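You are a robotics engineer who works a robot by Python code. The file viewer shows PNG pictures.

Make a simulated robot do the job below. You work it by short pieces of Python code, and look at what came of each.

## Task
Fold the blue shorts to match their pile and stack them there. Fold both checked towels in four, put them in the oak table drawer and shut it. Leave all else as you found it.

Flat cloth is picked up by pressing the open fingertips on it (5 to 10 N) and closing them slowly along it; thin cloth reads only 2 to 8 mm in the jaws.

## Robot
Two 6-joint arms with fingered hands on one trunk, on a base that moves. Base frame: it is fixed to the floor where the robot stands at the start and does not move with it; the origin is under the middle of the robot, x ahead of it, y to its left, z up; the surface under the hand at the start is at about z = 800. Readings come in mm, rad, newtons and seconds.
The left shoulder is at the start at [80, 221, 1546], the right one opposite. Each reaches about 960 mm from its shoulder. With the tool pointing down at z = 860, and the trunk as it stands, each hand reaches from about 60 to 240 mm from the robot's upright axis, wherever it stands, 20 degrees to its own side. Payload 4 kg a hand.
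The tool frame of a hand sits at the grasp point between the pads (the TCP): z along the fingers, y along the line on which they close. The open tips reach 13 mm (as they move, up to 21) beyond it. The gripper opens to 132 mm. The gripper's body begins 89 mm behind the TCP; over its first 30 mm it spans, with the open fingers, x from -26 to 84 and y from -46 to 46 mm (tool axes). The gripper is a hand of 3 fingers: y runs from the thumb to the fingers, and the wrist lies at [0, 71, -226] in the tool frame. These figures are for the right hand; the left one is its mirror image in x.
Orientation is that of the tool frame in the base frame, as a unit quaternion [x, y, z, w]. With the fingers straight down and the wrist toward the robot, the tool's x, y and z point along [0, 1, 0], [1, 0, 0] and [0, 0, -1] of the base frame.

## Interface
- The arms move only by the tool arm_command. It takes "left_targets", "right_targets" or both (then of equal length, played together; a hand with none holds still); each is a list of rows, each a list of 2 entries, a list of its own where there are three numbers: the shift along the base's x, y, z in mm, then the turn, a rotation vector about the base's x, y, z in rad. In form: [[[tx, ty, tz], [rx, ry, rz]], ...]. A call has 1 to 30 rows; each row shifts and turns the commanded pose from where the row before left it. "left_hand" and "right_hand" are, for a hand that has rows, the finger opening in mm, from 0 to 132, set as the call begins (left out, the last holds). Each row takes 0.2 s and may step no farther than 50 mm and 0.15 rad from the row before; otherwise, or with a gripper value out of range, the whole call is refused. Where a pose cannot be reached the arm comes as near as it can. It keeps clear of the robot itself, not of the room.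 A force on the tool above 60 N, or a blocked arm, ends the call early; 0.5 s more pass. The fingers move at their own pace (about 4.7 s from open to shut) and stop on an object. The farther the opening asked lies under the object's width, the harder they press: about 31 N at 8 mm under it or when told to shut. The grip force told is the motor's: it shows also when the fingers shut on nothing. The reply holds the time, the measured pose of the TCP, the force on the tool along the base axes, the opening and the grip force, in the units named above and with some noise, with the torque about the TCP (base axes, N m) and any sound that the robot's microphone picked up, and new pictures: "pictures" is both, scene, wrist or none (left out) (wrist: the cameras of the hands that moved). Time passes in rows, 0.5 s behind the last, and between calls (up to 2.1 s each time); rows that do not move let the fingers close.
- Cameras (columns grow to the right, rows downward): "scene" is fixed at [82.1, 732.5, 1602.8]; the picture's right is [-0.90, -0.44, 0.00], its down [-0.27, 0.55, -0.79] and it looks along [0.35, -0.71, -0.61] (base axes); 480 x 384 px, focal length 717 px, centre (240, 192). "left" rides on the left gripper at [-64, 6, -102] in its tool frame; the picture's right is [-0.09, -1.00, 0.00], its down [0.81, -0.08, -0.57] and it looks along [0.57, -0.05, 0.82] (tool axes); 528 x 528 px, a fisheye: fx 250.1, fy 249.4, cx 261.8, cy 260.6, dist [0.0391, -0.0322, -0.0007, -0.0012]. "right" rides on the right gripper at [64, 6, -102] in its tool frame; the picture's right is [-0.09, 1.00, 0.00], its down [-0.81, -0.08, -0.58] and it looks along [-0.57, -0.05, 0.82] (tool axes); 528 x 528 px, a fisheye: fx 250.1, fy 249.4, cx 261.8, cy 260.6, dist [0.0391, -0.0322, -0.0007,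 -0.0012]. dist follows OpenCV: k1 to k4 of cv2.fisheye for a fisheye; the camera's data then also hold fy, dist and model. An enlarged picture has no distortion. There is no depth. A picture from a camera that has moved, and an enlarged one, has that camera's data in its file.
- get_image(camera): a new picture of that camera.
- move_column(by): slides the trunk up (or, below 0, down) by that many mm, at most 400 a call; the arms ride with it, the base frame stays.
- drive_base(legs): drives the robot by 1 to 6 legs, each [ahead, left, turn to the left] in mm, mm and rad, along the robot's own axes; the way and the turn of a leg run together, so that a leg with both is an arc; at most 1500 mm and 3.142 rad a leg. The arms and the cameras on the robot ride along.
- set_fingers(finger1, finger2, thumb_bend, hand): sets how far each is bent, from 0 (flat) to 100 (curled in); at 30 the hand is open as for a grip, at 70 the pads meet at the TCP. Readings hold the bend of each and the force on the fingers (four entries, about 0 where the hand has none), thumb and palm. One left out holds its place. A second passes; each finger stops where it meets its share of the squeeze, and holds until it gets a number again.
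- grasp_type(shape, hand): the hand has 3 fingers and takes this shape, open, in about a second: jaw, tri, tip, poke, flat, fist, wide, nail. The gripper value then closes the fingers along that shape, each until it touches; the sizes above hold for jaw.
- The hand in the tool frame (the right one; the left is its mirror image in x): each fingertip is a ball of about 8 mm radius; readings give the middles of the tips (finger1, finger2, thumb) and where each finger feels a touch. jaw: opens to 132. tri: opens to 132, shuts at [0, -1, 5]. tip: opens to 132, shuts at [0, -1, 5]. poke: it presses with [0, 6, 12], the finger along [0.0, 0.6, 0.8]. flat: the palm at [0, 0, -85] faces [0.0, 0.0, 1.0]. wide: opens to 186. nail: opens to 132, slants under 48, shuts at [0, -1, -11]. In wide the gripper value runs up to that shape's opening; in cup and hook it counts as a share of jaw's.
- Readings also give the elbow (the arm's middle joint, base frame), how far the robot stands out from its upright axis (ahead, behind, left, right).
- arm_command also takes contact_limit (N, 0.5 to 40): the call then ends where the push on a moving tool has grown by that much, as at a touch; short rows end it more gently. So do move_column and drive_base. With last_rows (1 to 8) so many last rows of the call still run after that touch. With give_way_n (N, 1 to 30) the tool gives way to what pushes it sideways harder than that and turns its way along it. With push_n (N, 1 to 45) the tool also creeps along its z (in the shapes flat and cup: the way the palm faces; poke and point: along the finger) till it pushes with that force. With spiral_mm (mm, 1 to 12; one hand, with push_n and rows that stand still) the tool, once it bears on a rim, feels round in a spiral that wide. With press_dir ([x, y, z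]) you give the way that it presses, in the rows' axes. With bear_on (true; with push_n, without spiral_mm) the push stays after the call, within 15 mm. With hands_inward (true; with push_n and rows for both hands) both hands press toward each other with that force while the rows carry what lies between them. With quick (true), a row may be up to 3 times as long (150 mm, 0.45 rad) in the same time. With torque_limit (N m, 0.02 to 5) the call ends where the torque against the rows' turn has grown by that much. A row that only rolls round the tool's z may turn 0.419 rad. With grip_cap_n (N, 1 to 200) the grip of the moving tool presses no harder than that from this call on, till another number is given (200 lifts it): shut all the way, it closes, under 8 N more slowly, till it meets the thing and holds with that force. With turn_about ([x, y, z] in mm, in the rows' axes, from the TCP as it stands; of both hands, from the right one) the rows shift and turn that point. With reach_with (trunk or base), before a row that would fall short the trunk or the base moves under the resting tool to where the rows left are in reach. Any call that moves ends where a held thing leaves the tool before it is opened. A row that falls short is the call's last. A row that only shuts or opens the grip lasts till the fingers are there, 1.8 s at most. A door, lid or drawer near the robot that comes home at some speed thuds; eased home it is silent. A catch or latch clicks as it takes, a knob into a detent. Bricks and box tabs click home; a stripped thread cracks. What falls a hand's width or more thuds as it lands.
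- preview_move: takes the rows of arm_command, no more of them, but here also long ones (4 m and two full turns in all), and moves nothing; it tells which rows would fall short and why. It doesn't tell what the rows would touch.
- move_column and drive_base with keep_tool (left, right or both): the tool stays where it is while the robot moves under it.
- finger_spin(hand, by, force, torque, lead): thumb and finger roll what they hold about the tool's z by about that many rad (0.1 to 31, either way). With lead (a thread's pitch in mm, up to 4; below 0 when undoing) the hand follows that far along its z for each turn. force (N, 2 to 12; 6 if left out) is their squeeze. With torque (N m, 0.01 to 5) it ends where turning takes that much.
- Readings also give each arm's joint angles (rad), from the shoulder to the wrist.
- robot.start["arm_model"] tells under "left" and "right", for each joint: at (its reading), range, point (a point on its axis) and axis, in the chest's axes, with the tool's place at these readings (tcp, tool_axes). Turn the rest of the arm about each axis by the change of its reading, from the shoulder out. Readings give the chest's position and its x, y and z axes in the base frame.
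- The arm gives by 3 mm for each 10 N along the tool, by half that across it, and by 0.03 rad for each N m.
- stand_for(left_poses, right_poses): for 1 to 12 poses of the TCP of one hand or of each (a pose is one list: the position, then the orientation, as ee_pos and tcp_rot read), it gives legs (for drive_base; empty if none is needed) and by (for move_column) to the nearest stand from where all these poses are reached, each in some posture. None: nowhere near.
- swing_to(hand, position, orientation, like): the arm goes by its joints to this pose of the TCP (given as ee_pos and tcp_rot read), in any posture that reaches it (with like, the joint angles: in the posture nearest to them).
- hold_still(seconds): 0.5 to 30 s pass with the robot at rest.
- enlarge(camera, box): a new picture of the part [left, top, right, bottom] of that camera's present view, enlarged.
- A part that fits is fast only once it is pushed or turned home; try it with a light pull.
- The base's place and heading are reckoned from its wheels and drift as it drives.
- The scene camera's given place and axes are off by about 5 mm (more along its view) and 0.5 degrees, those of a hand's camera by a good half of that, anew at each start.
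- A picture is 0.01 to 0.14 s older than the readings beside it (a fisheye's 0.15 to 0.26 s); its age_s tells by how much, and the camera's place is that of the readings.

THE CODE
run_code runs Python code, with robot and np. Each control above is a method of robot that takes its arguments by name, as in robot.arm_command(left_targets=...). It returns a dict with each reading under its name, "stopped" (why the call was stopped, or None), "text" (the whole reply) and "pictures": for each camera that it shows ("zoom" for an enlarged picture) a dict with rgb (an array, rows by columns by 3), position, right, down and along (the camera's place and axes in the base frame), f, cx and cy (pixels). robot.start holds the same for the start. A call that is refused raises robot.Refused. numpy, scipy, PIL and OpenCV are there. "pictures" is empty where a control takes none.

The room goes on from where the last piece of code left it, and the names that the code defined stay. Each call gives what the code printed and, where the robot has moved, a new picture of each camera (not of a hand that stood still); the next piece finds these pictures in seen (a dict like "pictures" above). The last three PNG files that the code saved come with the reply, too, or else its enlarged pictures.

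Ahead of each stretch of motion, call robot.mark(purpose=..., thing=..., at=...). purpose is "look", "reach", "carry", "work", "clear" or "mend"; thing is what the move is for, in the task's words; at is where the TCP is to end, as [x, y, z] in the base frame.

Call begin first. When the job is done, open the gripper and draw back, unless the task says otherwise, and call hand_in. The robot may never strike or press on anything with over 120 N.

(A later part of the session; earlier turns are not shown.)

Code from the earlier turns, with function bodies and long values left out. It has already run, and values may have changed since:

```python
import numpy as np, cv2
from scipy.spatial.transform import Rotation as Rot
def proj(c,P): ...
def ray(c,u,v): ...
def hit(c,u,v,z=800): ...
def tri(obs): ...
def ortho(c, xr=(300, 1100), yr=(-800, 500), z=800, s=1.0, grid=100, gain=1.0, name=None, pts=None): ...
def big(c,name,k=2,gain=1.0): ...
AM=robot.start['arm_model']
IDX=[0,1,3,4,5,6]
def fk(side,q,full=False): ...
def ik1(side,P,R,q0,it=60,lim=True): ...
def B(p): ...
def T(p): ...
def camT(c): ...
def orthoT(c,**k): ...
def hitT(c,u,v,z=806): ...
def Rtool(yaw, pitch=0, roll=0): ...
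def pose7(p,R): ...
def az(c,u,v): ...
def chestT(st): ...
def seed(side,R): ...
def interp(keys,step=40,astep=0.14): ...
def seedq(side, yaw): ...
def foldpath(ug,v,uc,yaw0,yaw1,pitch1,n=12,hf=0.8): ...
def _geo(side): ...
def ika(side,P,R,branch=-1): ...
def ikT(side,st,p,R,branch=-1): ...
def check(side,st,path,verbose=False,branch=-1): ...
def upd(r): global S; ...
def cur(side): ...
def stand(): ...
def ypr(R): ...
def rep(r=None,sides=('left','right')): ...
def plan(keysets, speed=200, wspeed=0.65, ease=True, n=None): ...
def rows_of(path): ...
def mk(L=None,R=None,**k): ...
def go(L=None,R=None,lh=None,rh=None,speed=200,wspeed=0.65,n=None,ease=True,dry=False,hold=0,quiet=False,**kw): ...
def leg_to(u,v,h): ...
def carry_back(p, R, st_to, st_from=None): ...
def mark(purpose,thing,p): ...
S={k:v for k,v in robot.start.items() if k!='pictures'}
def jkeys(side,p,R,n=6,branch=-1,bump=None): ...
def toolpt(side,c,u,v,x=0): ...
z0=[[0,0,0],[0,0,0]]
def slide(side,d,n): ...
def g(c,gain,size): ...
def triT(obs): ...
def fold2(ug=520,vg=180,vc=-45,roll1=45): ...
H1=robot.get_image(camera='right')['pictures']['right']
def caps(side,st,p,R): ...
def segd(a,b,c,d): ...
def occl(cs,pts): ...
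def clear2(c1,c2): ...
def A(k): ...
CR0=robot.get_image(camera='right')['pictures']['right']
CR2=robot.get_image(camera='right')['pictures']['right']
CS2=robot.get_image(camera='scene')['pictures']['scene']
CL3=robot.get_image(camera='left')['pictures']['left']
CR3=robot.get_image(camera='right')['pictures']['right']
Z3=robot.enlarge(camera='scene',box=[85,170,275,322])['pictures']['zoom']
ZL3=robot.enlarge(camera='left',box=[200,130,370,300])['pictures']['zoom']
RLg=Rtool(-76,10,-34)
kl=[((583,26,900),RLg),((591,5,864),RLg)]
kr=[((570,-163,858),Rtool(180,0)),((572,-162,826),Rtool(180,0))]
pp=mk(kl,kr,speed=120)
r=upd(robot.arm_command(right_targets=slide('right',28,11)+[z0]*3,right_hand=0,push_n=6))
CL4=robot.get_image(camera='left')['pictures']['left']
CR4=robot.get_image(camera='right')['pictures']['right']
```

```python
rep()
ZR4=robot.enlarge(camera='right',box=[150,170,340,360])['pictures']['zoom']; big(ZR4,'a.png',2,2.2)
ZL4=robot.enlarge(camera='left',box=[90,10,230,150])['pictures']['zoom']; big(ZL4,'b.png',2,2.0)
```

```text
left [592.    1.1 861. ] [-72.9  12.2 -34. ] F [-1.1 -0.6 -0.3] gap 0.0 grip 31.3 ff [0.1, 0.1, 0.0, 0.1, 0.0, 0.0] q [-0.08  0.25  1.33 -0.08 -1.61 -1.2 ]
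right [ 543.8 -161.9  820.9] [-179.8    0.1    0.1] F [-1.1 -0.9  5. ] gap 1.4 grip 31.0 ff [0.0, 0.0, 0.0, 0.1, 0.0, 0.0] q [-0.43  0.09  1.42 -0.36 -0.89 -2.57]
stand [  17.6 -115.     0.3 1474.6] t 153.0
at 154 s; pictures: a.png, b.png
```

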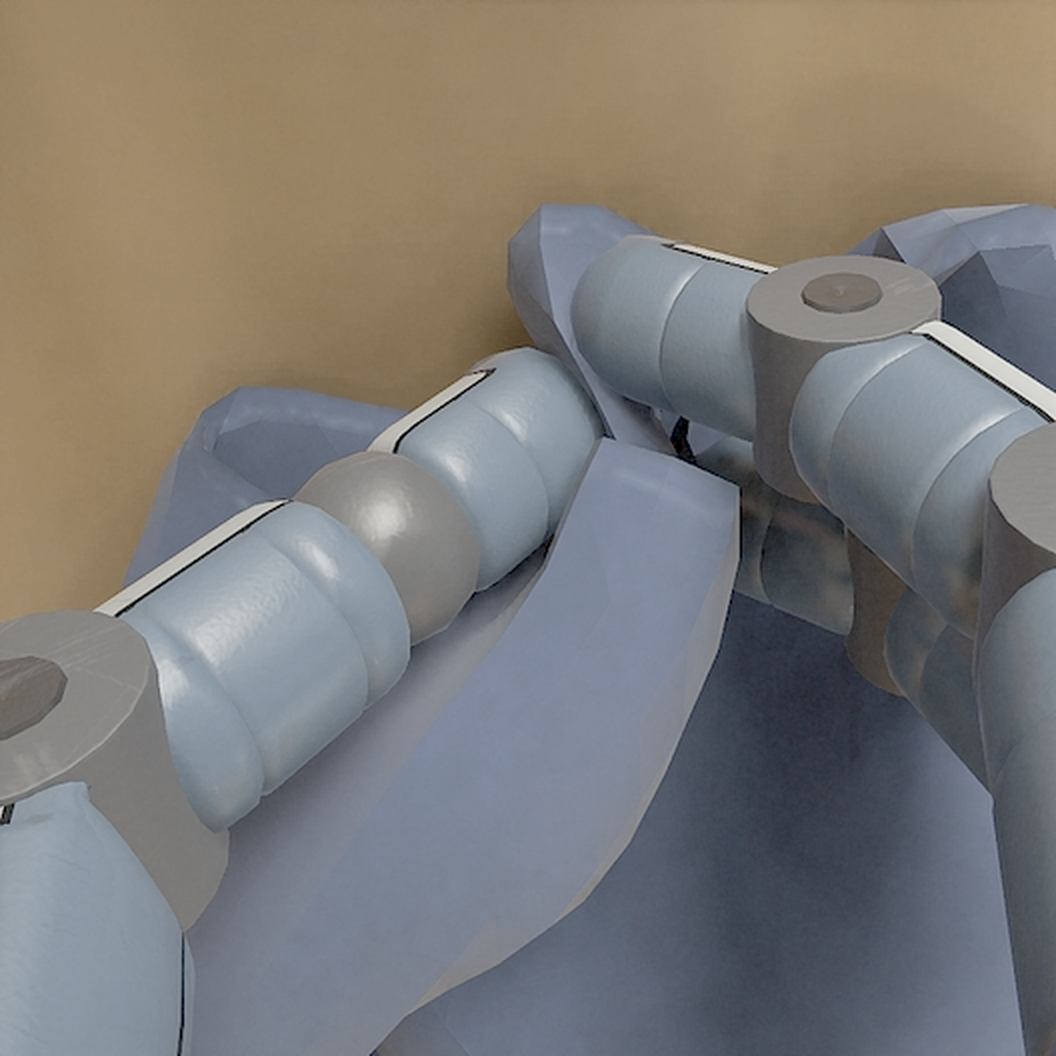

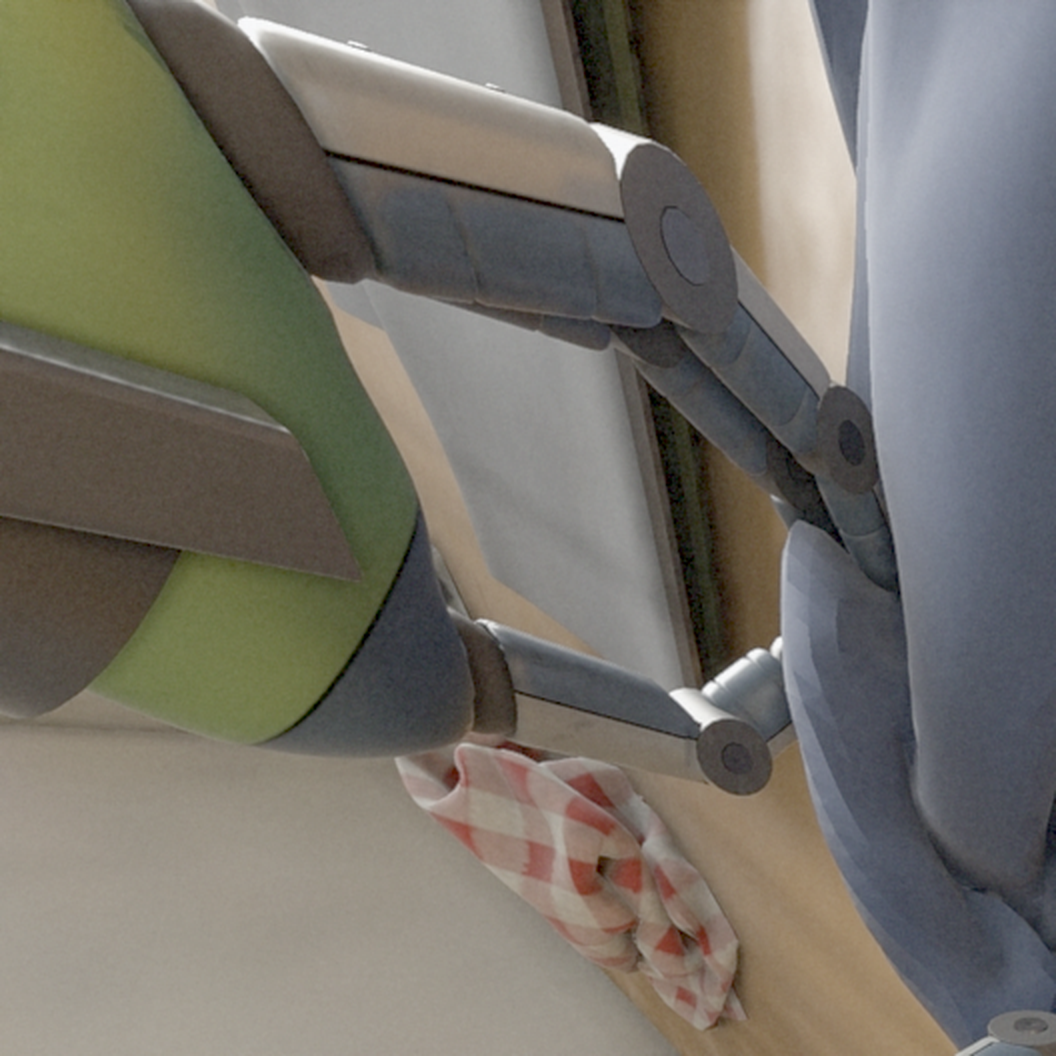

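```python
st=stand()
for z in (1000,1060,1120):
  for RL,RR in ((Rtool(-90,15,-40),Rtool(170,15,10)),(Rtool(-90,30,-45),Rtool(165,30,15)),(Rtool(-90,40,-50),Rtool(165,40,20))):
    print(z,check('left',st,A([((580,55,z),RL)])),'|',check('right',st,A([((580,-190,z),RR)])))
```

```text
1000 D 501..501 margin 0.23 (j5@0) jump 0.00 elz 1110 elu 193..193 elv 113..113 | D 467..467 margin 0.49 (j6@0) jump 0.00 elz 1100 elu 142..142 elv -321..-321
1000 D 470..470 margin 0.46 (j5@0) jump 0.00 elz 1100 elu 136..136 elv 109..109 | D 458..458 margin 0.59 (j3@0) jump 0.00 elz 1097 elu 93..93 elv -338..-338
1000 D 460..460 margin 0.60 (j3@0) jump 0.00 elz 1097 elu 99..99 elv 105..105 | D 464..464 margin 0.61 (j3@0) jump 0.00 elz 1099 elu 66..66 elv -349..-349
1060 D 473..473 margin 0.06 (j5@0) jump 0.00 elz 1117 elu 215..215 elv 115..115 | D 434..434 margin 0.43 (j6@0) jump 0.00 elz 1104 elu 163..163 elv -313..-313
1060 D 437..437 margin 0.28 (j5@0) jump 0.00 elz 1102 elu 156..156 elv 111..111 | D 419..419 margin 0.45 (j3@0) jump 0.00 elz 1098 elu 108..108 elv -332..-332
1060 D 422..422 margin 0.46 (j5@0) jump 0.00 elz 1098 elu 116..116 elv 107..107 | D 421..421 margin 0.46 (j3@0) jump 0.00 elz 1098 elu 75..75 elv -345..-345
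1120 D 450..450 margin -0.11 (j5@0) jump 0.00 elz 1128 elu 245..245 elv 117..117 | D 408..408 margin 0.38 (j6@0) jump 0.00 elz 1111 elu 194..194 elv -303..-303
1120 D 409..409 margin 0.10 (j5@0) jump 0.00 elz 1109 elu 187..187 elv 114..114 | D 386..386 margin 0.34 (j3@0) jump 0.00 elz 1100 elu 135..135 elv -321..-321
1120 D 390..390 margin 0.27 (j5@0) jump 0.00 elz 1101 elu 145..145 elv 110..110 | D 383..383 margin 0.33 (j3@0) jump 0.00 elz 1097 elu 96..96 elv -337..-337
at 154 s; pictures: none, as the robot has not moved
```

```python
mark('carry','blue shorts',(590,-190,1105))
kl=[((590,18,930),Rtool(-78,18,-37)),((590,42,1020),Rtool(-86,30,-45)),((590,48,1105),Rtool(-90,38,-50))]
kr=[((552,-168,900),Rtool(178,10,4)),((575,-183,1010),Rtool(170,26,14)),((590,-190,1105),Rtool(165,36,20))]
pp=mk(kl,kr,speed=170)
print([check(s,stand(),p) for s,p in pp.items()], min(clear2(caps('left',stand(),*a),caps('right',stand(),*b)) for a,b in zip(pp['left'],pp['right'])))
r=go(L=kl,R=kr,speed=170,quiet=True,hold=2)
def shots(box=None,gl=1.8,gr=2.0):
    global CL,CR,ZS
    CL=robot.get_image(camera='left')['pictures']['left']; CR=robot.get_image(camera='right')['pictures']['right']
    ZS=robot.enlarge(camera='scene',box=box)['pictures']['zoom'] if box else robot.get_image(camera='scene')['pictures']['scene']
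    big(CL,'a.png',2,gl); big(CR,'b.png',2,gr); big(ZS,'c.png',2,1.6)
shots([0,40,340,312])
```

```text
['D 410..613 margin 0.29 (j5@10) jump 0.13 elz 1102 elu 152..227 elv 95..110', 'D 398..595 margin 0.38 (j3@10) jump 0.13 elz 1097 elu 102..165 elv -334..-305'] 94.63489390610121
  | left joints allow a turn about the tool's z of: [1.571, -0.524]
  | right joints allow a turn about the tool's z of: [1.396, -0.524]
left [ 590.3   45.3 1104.7] [-90.4  50.  -50.1] F [-2.9 -8.2 -0.6] gap 0.0 grip 31.5 ff [0.1, 0.0, 0.0, 0.0, 0.0, 0.0] q [ 0.09  0.06  2.15  0.1  -1.72 -1.16]
right [ 591.  -188.2 1103.8] [150.8  37.6  19.7] F [-0.8  6.8 -0.2] gap 0.3 grip 31.5 ff [0.1, 0.0, 0.0, 0.1, 0.0, 0.0] q [-0.36 -0.06  2.18 -0.53 -0.95 -2.16]
stand [  17.6 -115.     0.4 1474.6] t 156.4
at 157 s; pictures: scene, right, left, a.png, b.png, c.png
```

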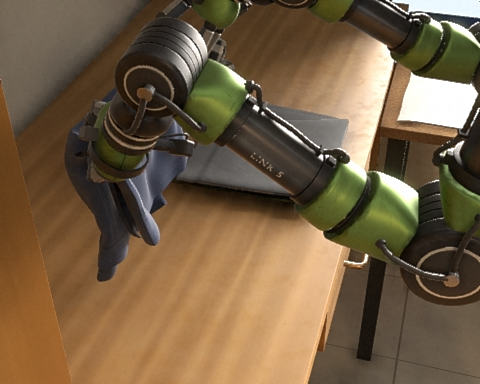

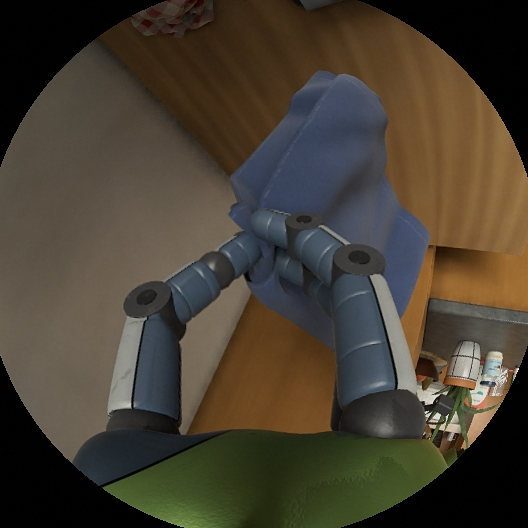

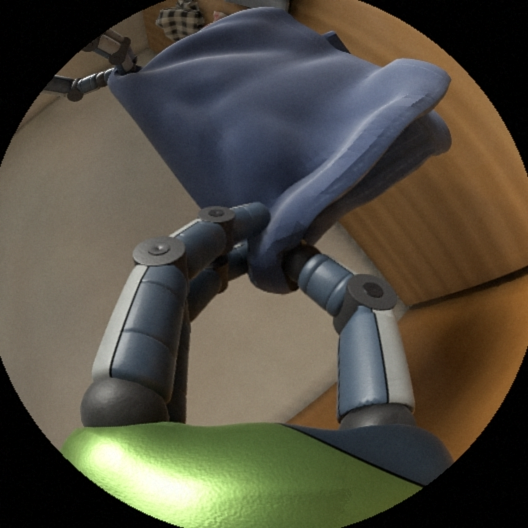

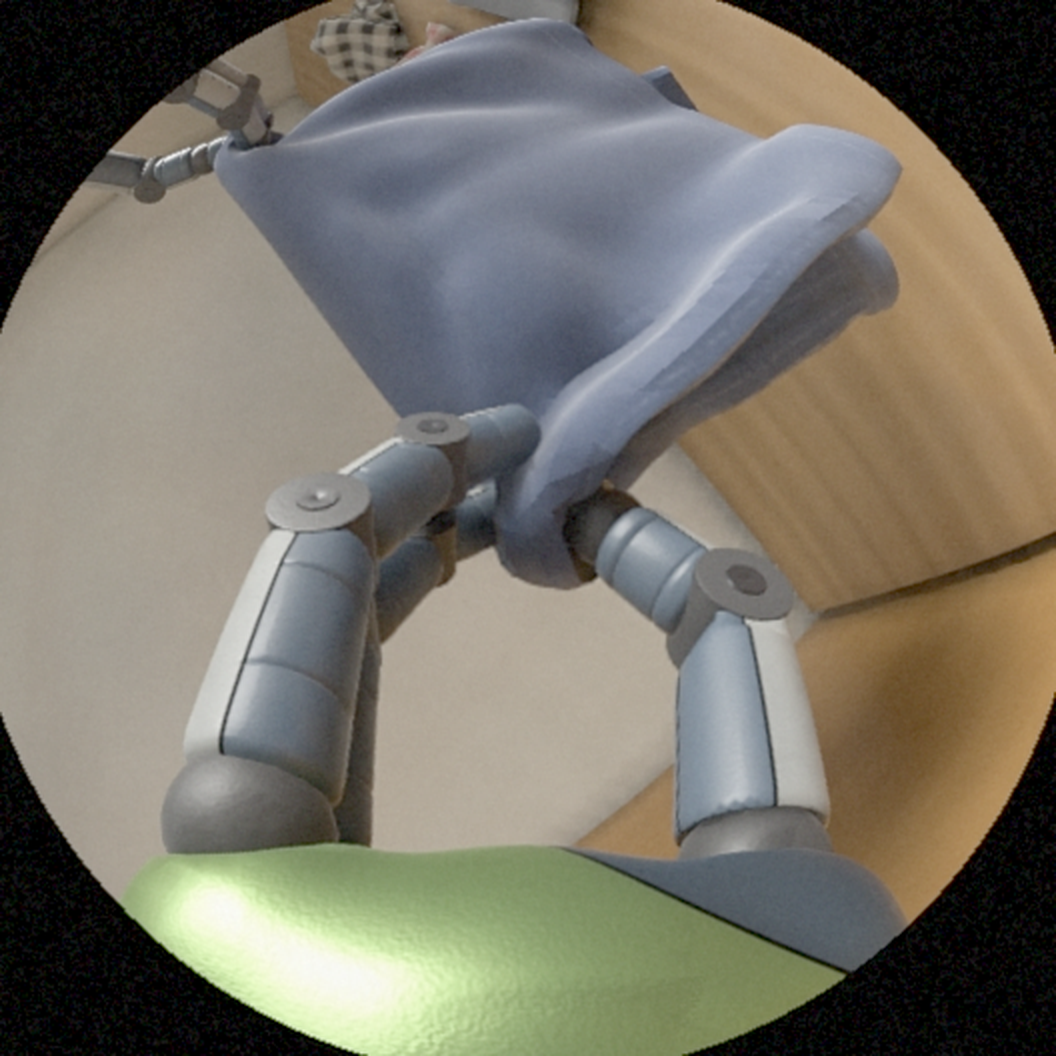

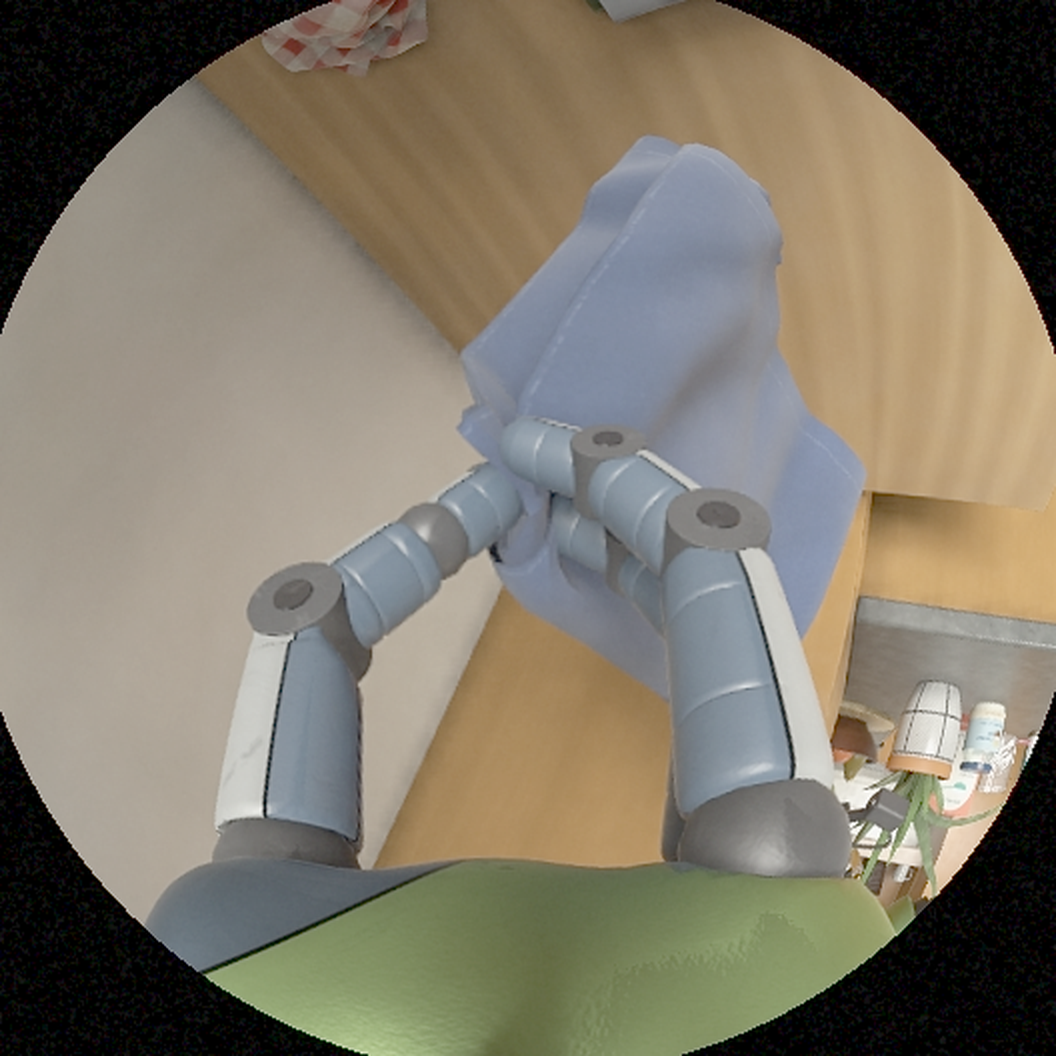

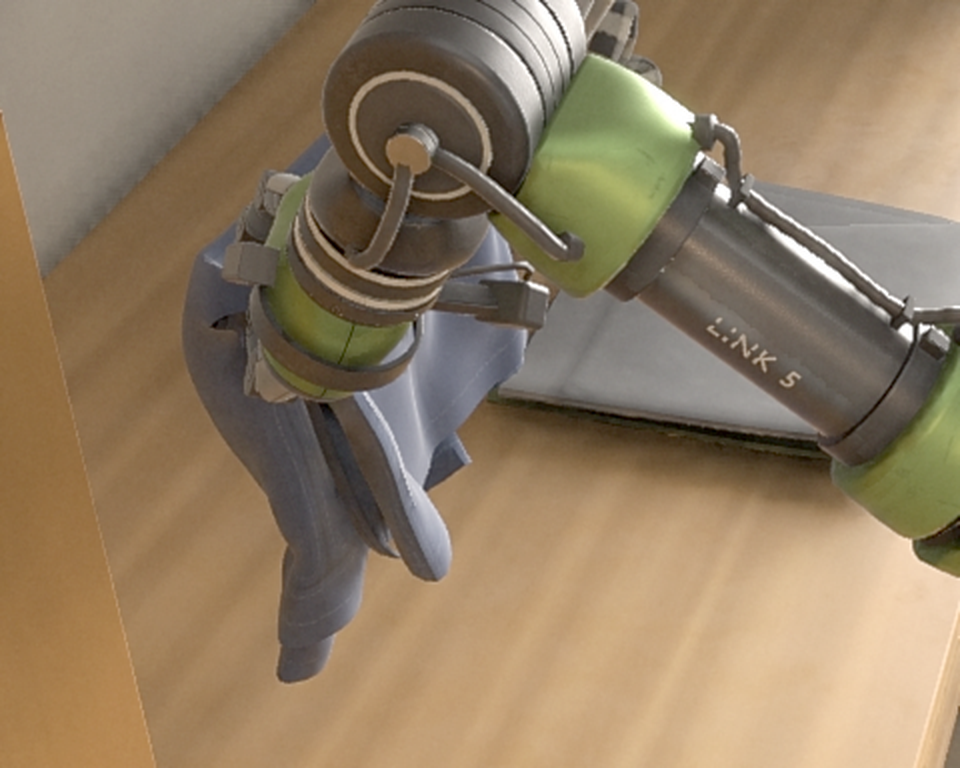

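```python
print('leg inseam corner',triT([(ZS,435/2,580/2),(CL,900/2,165/2),(CR,865/2,475/2)]))
print('waist outer',triT([(ZS,465/2,460/2),(CL,665/2,68/2)]))
print('waist centre',triT([(ZS,298/2,682/2),(CL,890/2,270/2)]))
print('leg outer corner',triT([(CL,545/2,20/2),(CR,695/2,145/2)]),triT([(ZS,525/2,335/2),(CR,695/2,145/2)]))
for z in (820,850,880): print(z,hitT(ZS,298/2,682/2,z).round(), hitT(ZS,465/2,460/2,z).round())
ZLa=robot.enlarge(camera='left',box=[250,0,500,250])['pictures']['zoom']; big(ZLa,'a.png',2,2.0)
ZRa=robot.enlarge(camera='right',box=[210,50,450,290])['pictures']['zoom']; big(ZRa,'b.png',2,2.0)
ZSa=robot.enlarge(camera='scene',box=[50,120,250,290])['pictures']['zoom']; big(ZSa,'c.png',2,1.9)
```

```text
leg inseam corner (array([529.9,  33.5, 937.3]), array([2.2, 3.7, 4. ]))
waist outer (array([569.3, -97.6, 907.3]), array([1.1, 1.1]))
waist centre (array([606.3,  49.4, 864.3]), array([1., 1.]))
leg outer corner (array([ 578.3, -194. ,  911.6]), array([7.1, 7.1])) (array([ 575.2, -198.5,  925.2]), array([6.1, 6.1]))
820 [629.  10. 820.] [ 614. -198.  820.]
850 [613.  37. 850.] [ 598. -164.  850.]
880 [597.  64. 880.] [ 582. -129.  880.]
at 159 s; pictures: a.png, b.png, c.png
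```

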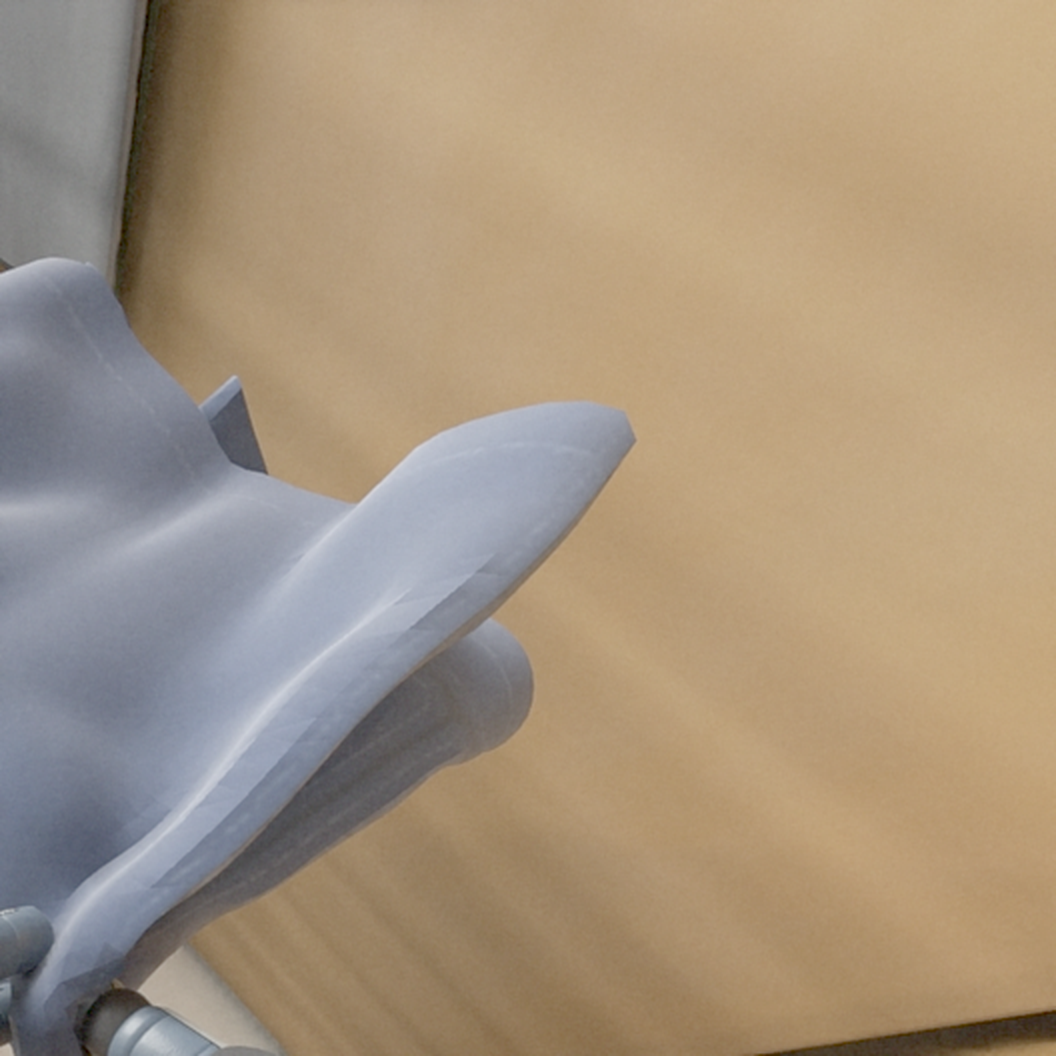

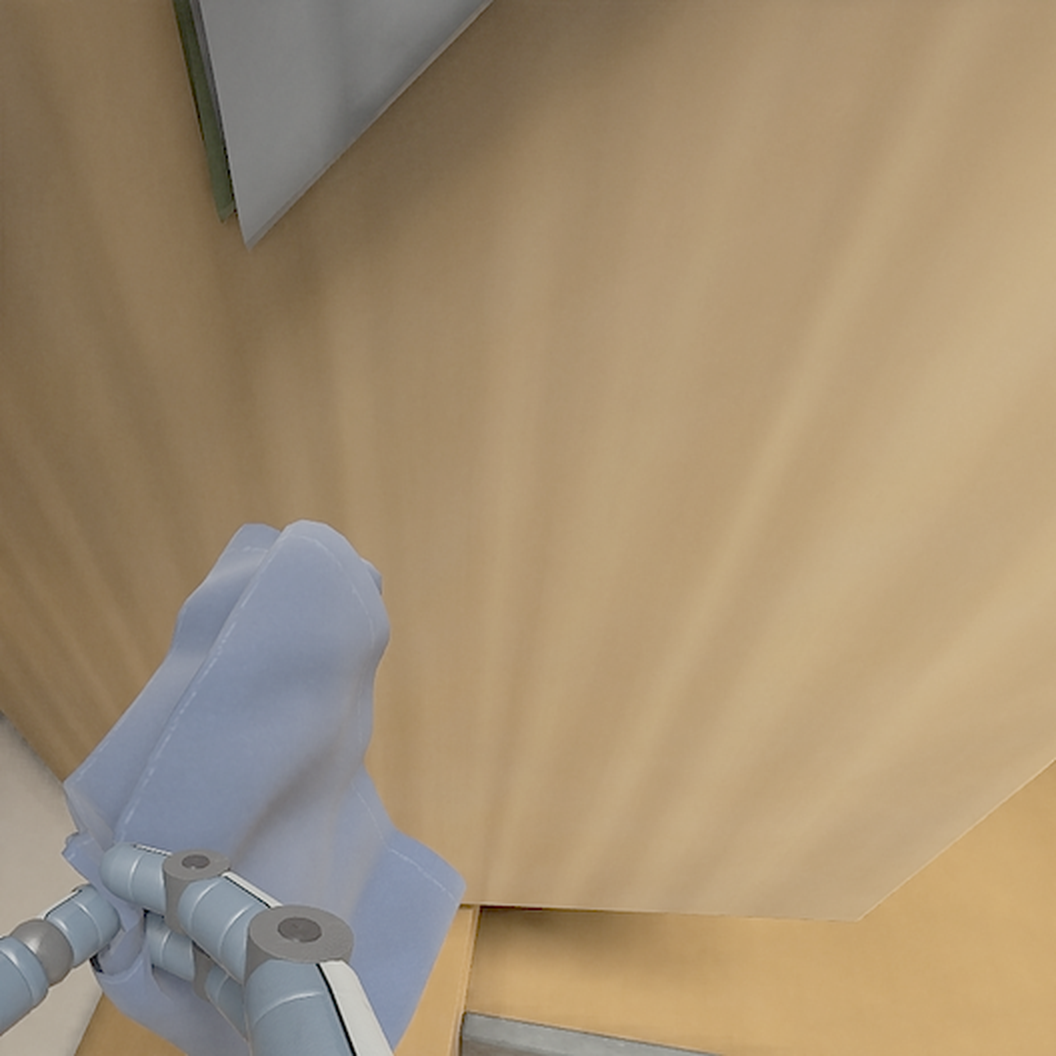

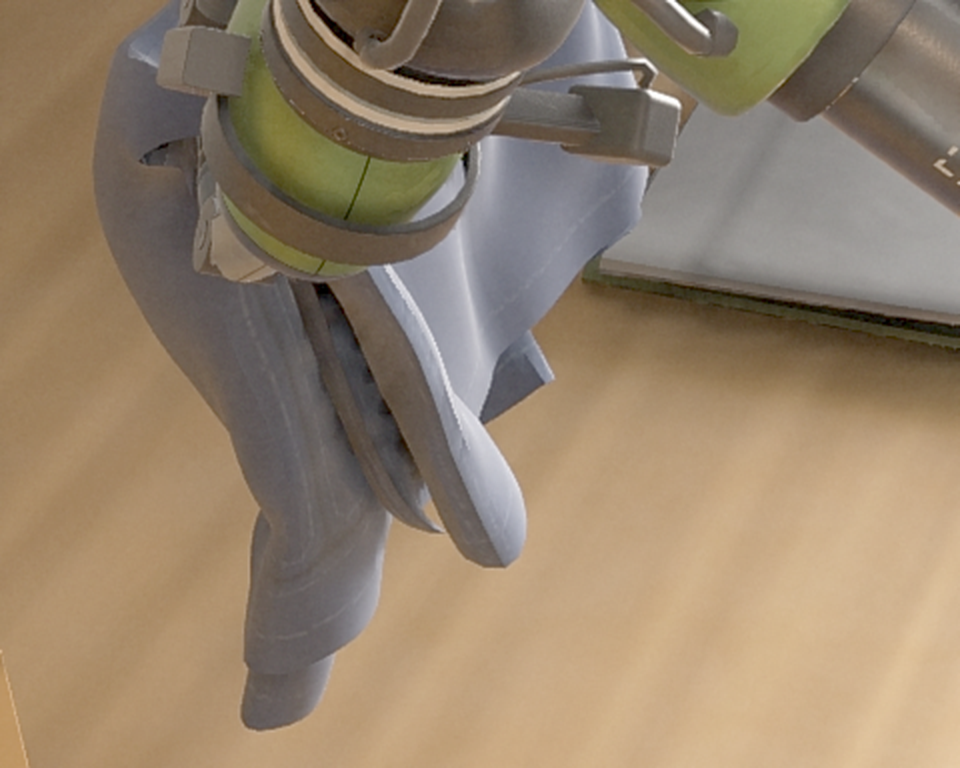

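```python
def Rzy(z,y):
    z=np.array(z,float); z/=np.linalg.norm(z); y=np.array(y,float); y-=z*(z@y); y/=np.linalg.norm(y); return np.stack([np.cross(y,z),y,z],1)
def ride(side,st_to):
    c0,R0=chestT(stand()); c1,R1=chestT(st_to); M=R1@R0.T; p,R=cur(side); return c1+M@(p-c0),M@R
for s in ('left','right'): print(s,np.round(cur(s)[1].T,2))
vl,vr=-283,-513
KL=[((640,vl,1100),Rzy((.55,-.6,-.58),(-.3,-.8,.5))),((560,vl,1030),Rzy((.45,-.65,-.6),(-.6,-.65,.35))),((460,vl,940),Rzy((.35,-.7,-.62),(-.85,-.4,.2))),((378,vl,866),Rzy((.25,-.72,-.65),(-.95,-.2,.05)))]
KR=[((640,vr,1100),Rzy((.55,.25,-.8),(-.8,.35,-.45))),((560,vr,1030),Rzy((.6,.25,-.76),(-.75,.35,-.5))),((460,vr,940),Rzy((.68,.25,-.7),(-.7,.35,-.55))),((378,vr,862),Rzy((.72,.25,-.65),(-.65,.35,-.6)))]
for st in [(17.6,-115,0.3,1474.6),(17.6,-265,0,1474.6),(-40,-265,0,1474.6),(-40,-330,0,1474.6),(-60,-400,0,1474.6),(-40,-265,-15,1474.6),(-40,-300,-10,1474.6)]:
    pp=plan({'left':[ride('left',st)]+A(KL),'right':[ride('right',st)]+A(KR)})
    print(st,len(pp['left'])); print('   L',check('left',st,pp['left'])); print('   R',check('right',st,pp['right']), round(min(clear2(caps('left',st,*a),caps('right',st,*b)) for a,b in zip(pp['left'],pp['right']))))
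```

```text
left [[ 0.79  0.46  0.39]
 [-0.   -0.64  0.76]
 [ 0.61 -0.61 -0.51]]
right [[-0.21 -0.86 -0.47]
 [-0.78  0.44 -0.45]
 [ 0.59  0.27 -0.76]]
(17.6, -115, 0.3, 1474.6) 26
   L D 411..549 margin 0.29 (j5@0) jump 0.13 elz 1097 elu 74..239 elv -6..137
   R D 398..555 margin -0.13 (j6@9) jump 6.24 elz 1097 elu 47..184 elv -386..-246 131
(17.6, -265, 0, 1474.6) 19
   L D 411..500 margin 0.29 (j5@0) jump 0.13 elz 1097 elu -22..206 elv -88..27
   R D 400..518 margin -0.13 (j6@11) jump 6.16 elz 1097 elu -72..150 elv -495..-365 166
(-40, -265, 0, 1474.6) 21
   L D 411..523 margin 0.29 (j5@0) jump 0.12 elz 1097 elu -46..193 elv -98..-7
   R D 400..529 margin -0.08 (j6@13) jump 6.12 elz 1097 elu -107..143 elv -501..-423 166
(-40, -330, 0, 1474.6) 18
   L D 411..513 margin 0.14 (j6@17) jump 0.27 elz 1097 elu -70..185 elv -140..-94
   R D 400..526 margin 0.05 (j4@17) jump 1.09 elz 1098 elu -129..141 elv -563..-541 166
(-60, -400, 0, 1474.6) 17
   L D 411..522 margin -0.13 (j6@15) jump 6.15 elz 1097 elu -70..177 elv -194..-175
   R D 400..537 margin 0.39 (j3@0) jump 0.31 elz 1098 elu -102..141 elv -685..-600 166
(-40, -265, -15, 1474.6) 19
   L D 411..496 margin 0.29 (j5@0) jump 0.13 elz 1098 elu -42..203 elv -107..-15
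   R D 400..545 margin -0.13 (j6@13) jump 6.12 elz 1097 elu -133..132 elv -514..-473 165
(-40, -300, -10, 1474.6) 17
   L D 411..499 margin 0.29 (j5@0) jump 0.26 elz 1098 elu -60..195 elv -126..-63
   R D 400..537 margin -0.19 (j4@15) jump 3.35 elz 1097 elu -137..133 elv -535..-523 166
at 159 s; pictures: none, as the robot has not moved
```

```python
def margins(side,st,path):
    rg=np.array(AM[side]['range']); Q=np.array([ikT(side,st,p,R)[0] for p,R in path]); M=np.minimum(Q-rg[:,0],rg[:,1]-Q)[:,IDX]; M[:,2]=rg[3,1]-Q[:,3]
    return M.min(), (np.abs(np.diff(Q,axis=0)).max() if len(Q)>1 else 0), np.abs(Q[:,5]).min()
def blend(R0,R1,t): return Rot.from_rotvec(Rot.from_matrix(R1@R0.T).as_rotvec()*t).as_matrix()@R0
PL=[(640,vl,1100),(560,vl,1030),(460,vl,940),(378,vl,866)]; PR=[(640,vr,1100),(560,vr,1030),(460,vr,940),(378,vr,862)]
for st in [(17.6,-300,0,1474.6),(-40,-300,0,1474.6),(-40,-350,0,1474.6),(-90,-340,0,1474.6)]:
    print(st)
    for yaw,p,ro in [(165,36,20),(165,36,0),(165,25,20),(155,40,10),(150,45,0),(170,40,-10),(160,45,35)]:
        a=ride('right',st); R1=Rtool(yaw,p,ro); pp=plan({'right':[a]+A([(q,blend(a[1],R1,t)) for q,t in zip(PR,(0,.33,.66,1))])})
        print('   R',yaw,p,ro,np.round(margins('right',st,pp['right']),2))
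    for z,y in [((.25,-.72,-.65),(-.95,-.2,.05)),((.25,-.72,-.65),(-.8,-.5,.3)),((.45,-.6,-.65),(-.8,-.5,.1))]:
        a=ride('left',st); R1=Rzy(z,y); pp=plan({'left':[a]+A([(q,blend(a[1],R1,t)) for q,t in zip(PL,(0,.33,.66,1))])})
        print('   L',z,y,np.round(margins('left',st,pp['left']),2))
```

```text
(17.6, -300, 0, 1474.6)
   R 165 36 20 [-0.    5.75  0.12]
   R 165 36 0 [0.39 0.37 0.28]
   R 165 25 20 [-0.14  6.08  0.34]
   R 155 40 10 [0.39 0.41 0.27]
   R 150 45 0 [0.39 0.33 0.38]
   R 170 40 -10 [0.37 0.41 0.3 ]
   R 160 45 35 [0.02 5.5  0.12]
   L (0.25, -0.72, -0.65) (-0.95, -0.2, 0.05) [0.29 0.18 0.25]
   L (0.25, -0.72, -0.65) (-0.8, -0.5, 0.3) [0.29 0.12 0.59]
   L (0.45, -0.6, -0.65) (-0.8, -0.5, 0.1) [0.29 0.16 0.66]
(-40, -300, 0, 1474.6)
   R 165 36 20 [0.04 5.75 0.07]
   R 165 36 0 [0.39 0.3  0.29]
   R 165 25 20 [-0.14  6.22  0.35]
   R 155 40 10 [0.39 0.32 0.28]
   R 150 45 0 [0.39 0.27 0.39]
   R 170 40 -10 [0.37 0.35 0.29]
   R 160 45 35 [-0.1   5.79  0.09]
   L (0.25, -0.72, -0.65) (-0.95, -0.2, 0.05) [0.29 0.21 0.33]
   L (0.25, -0.72, -0.65) (-0.8, -0.5, 0.3) [0.29 0.1  0.63]
   L (0.45, -0.6, -0.65) (-0.8, -0.5, 0.1) [0.29 0.13 0.55]
(-40, -350, 0, 1474.6)
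   R 165 36 20 [0.39 0.36 0.24]
   R 165 36 0 [0.39 0.19 0.5 ]
   R 165 25 20 [0.39 0.12 0.32]
   R 155 40 10 [0.39 0.22 0.5 ]
   R 150 45 0 [0.39 0.2  0.56]
   R 170 40 -10 [0.39 0.22 0.48]
   R 160 45 35 [0.39 0.57 0.2 ]
   L (0.25, -0.72, -0.65) (-0.95, -0.2, 0.05) [-0.02  0.28  0.45]
   L (0.25, -0.72, -0.65) (-0.8, -0.5, 0.3) [0.29 0.15 0.63]
   L (0.45, -0.6, -0.65) (-0.8, -0.5, 0.1) [0.29 0.12 0.39]
(-90, -340, 0, 1474.6)
   R 165 36 20 [0.39 0.28 0.17]
   R 165 36 0 [0.39 0.18 0.43]
   R 165 25 20 [0.39 0.11 0.36]
   R 155 40 10 [0.39 0.19 0.44]
   R 150 45 0 [0.39 0.18 0.51]
   R 170 40 -10 [0.39 0.21 0.42]
   R 160 45 35 [0.39 0.64 0.13]
   L (0.25, -0.72, -0.65) (-0.95, -0.2, 0.05) [0.08 0.23 0.46]
   L (0.25, -0.72, -0.65) (-0.8, -0.5, 0.3) [0.29 0.14 0.66]
   L (0.45, -0.6, -0.65) (-0.8, -0.5, 0.1) [0.29 0.14 0.42]
at 159 s; pictures: none, as the robot has not moved
```

```python
print({k:v for k,v in S.items() if 'stand' in k or 'robot' in k})
print({k:v for k,v in robot.start.items() if 'stand' in k or 'robot' in k})
print(hitT(CS2,728/2,718/2,0))
big(H1,'a.png',2,2.0); big(robot.start['pictures']['scene'],'b.png',2,1.5)
```

```text
{'robot x, y, heading': [36.3, -110.5, 0.172], 'stands out': [600.0, 290.0, 300.0, 310.0]}
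{'robot x, y, heading': [0.9, 1.2, 0.001], 'stands out': [780.0, 290.0, 290.0, 300.0]}
[ 247.20720603 -650.3975727     0.        ]
at 159 s; pictures: a.png, b.png
```

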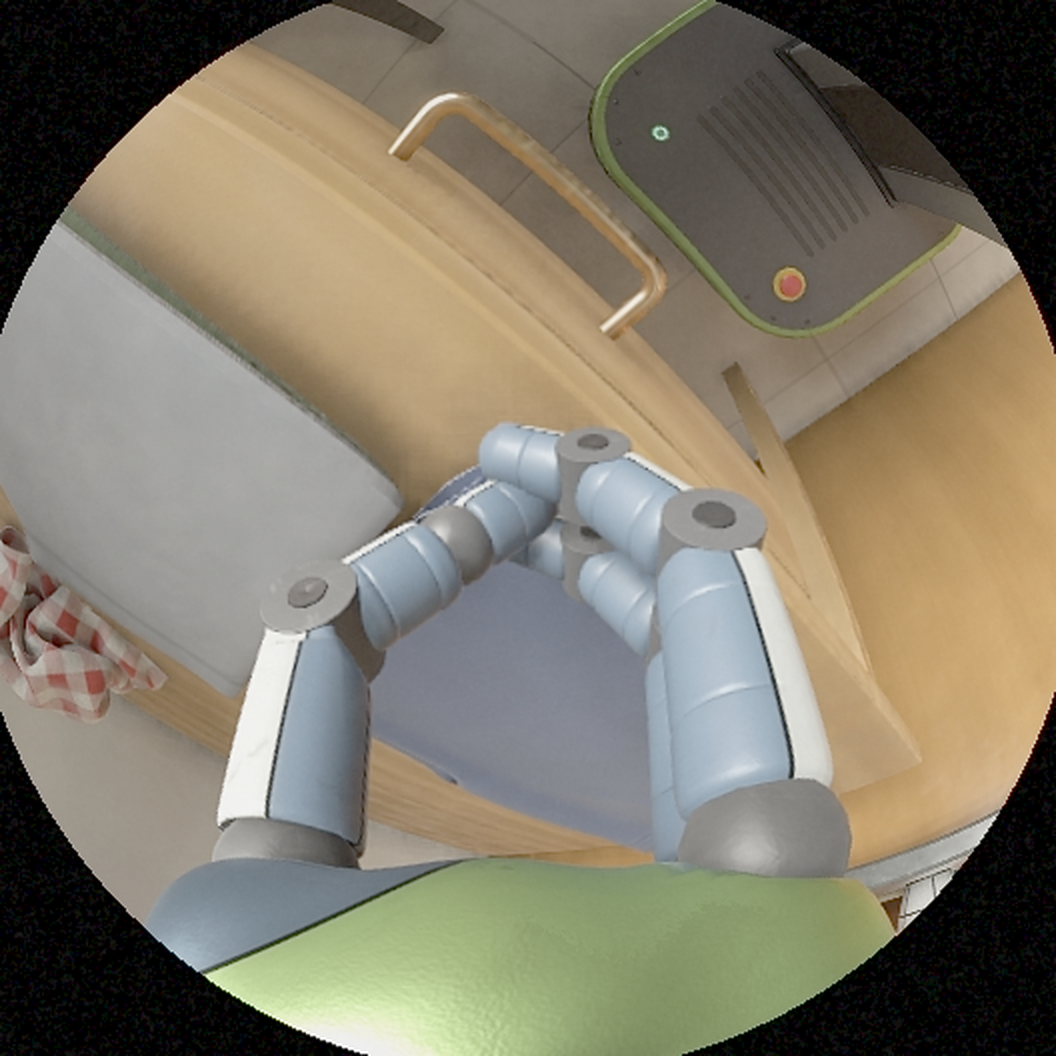

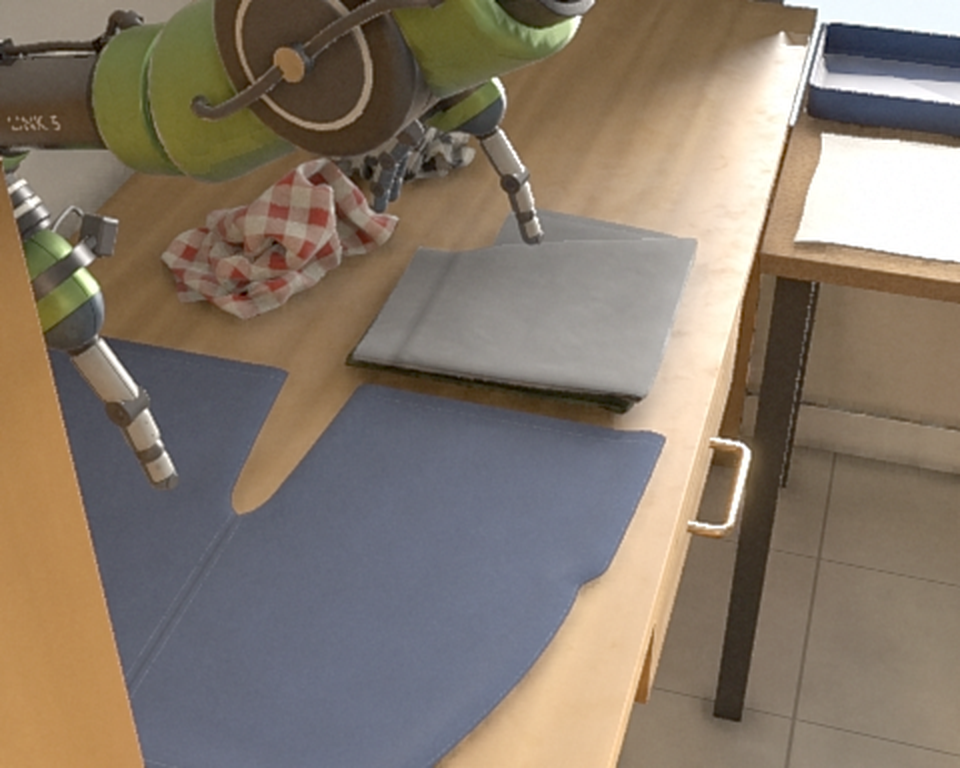

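```python
RL0,RR0=cur('left')[1],cur('right')[1]
RL1=Rzy((.35,-.68,-.64),(-.78,-.55,.2)); RR1=Rtool(165,42,10)
vl,vr=26,-203
path=[(720,1100,0),(815,1075,0),(790,1020,0.1),(700,965,0.35),(590,900,0.7),(500,856,0.9),(430,846,1)]
kl=[((u,vl,z),blend(RL0,RL1,t)) for u,z,t in path]; kr=[((u,vr,z-2*t),blend(RR0,RR1,t)) for u,z,t in path]
pp=mk(kl,kr,speed=200)
print(len(pp['left']),[check(s,stand(),p) for s,p in pp.items()], min(clear2(caps('left',stand(),*a),caps('right',stand(),*b)) for a,b in zip(pp['left'],pp['right'])))
check('left',stand(),pp['left'][::4]+[pp['left'][-1]],True); check('right',stand(),pp['right'][::4]+[pp['right'][-1]],True)
def lowest(side,p,R):
    sx=1 if side=='right' else -1
    pts=[(sx*x,y,z) for x in (-26,84) for y in (-46,46) for z in (-89,-119)]+[(x,y,z) for x in (-22,22) for y,z in ((-62,-35),(58,-35),(0,13))]
    return min((p+R@np.array(q,float))[2] for q in pts)
print([round(lowest(s,*pp[s][-1])) for s in pp])
```

```text
20 ['D 411..628 margin 0.29 (j5@0) jump 0.20 elz 1098 elu -25..334 elv 85..110', 'D 400..603 margin 0.39 (j3@0) jump 0.18 elz 1098 elu 8..291 elv -424..-298'] 163.50843235603026
[ 590.   45. 1105.] [ 0.08  0.06  2.14  0.1  -1.72 -1.15] D 412 e 0.1 el [ 156.  110. 1103.] wr [ 453.  137. 1274.]
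[ 724.   26. 1100.] [ 0.02  0.37  1.69  0.07 -1.58 -1.11] D 533 e 0.1 el [ 268.  110. 1140.] wr [ 587.  118. 1269.]
[ 790.   26. 1020.] [ 0.02  0.5   1.25  0.06 -1.22 -1.23] D 627 e 0.1 el [ 309.  111. 1164.] wr [ 652.  120. 1188.]
[659.  26. 940.] [ 0.05  0.12  1.55  0.1  -0.97 -1.64] D 565 e 0.2 el [ 176.  109. 1107.] wr [ 520.  127. 1102.]
[524.  26. 864.] [ 0.1  -0.21  1.67  0.31 -0.64 -2.22] D 539 e 0.3 el [  54.  101. 1100.] wr [ 387.  135. 1023.]
[430.  26. 846.] [ 0.16 -0.43  1.77  0.57 -0.53 -2.64] D 512 e 0.4 el [ -25.   85. 1118.] wr [ 295.  138. 1004.]
[ 591. -188. 1104.] [-0.36 -0.06  2.18 -0.53 -0.95 -2.16] D 400 e 0.4 el [ 112. -331. 1098.] wr [ 403. -219. 1244.]
[ 724. -203. 1100.] [-0.22  0.24  1.79 -0.4  -0.82 -2.25] D 508 e 0.3 el [ 222. -307. 1120.] wr [ 536. -234. 1240.]
[ 790. -203. 1020.] [-0.2   0.37  1.37 -0.56 -0.54 -2.07] D 603 e 0.4 el [ 265. -302. 1139.] wr [ 601. -231. 1159.]
[ 659. -203.  939.] [-0.3   0.01  1.59 -0.97 -0.49 -1.69] D 557 e 0.6 el [ 137. -324. 1100.] wr [ 464. -221. 1072.]
[ 524. -203.  862.] [-0.5  -0.28  1.62 -1.55 -0.62 -1.08] D 551 e 1.0 el [  41. -368. 1104.] wr [ 324. -211.  988.]
[ 430. -203.  844.] [-0.77 -0.44  1.66 -1.61 -0.9  -0.92] D 540 e 1.5 el [   9. -424. 1119.] wr [ 229. -208.  967.]
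[821, 827]
at 159 s; pictures: none, as the robot has not moved
```

```python
mark('mend','blue shorts',(430,vr,844))
r=go(L=kl,R=kr,speed=200,quiet=True,hold=1)
shots([40,110,340,350])
```

```text
| left joints allow a turn about the tool's z of: [0.0, -2.793]
  | right joints allow a turn about the tool's z of: [5.061, -0.698]
left [429.5  28.3 846.5] [-143.2   29.6  -47.4] F [-0.7 -1.4  0.2] gap 0.0 grip 31.1 ff [0.0, 0.0, 0.0, 0.0, 0.0, 0.0] q [ 0.18 -0.44  1.77  0.6  -0.54 -2.67]
right [ 428.9 -204.3  843.4] [152.7  42.4  10.2] F [0.3 0.5 1.3] gap 0.3 grip 31.5 ff [0.1, 0.0, 0.0, 0.1, 0.0, 0.0] q [-0.78 -0.44  1.66 -1.61 -0.91 -0.92]
stand [  17.6 -115.     0.3 1474.6] t 163.8
at 164 s; pictures: scene, right, left, a.png, b.png, c.png
```

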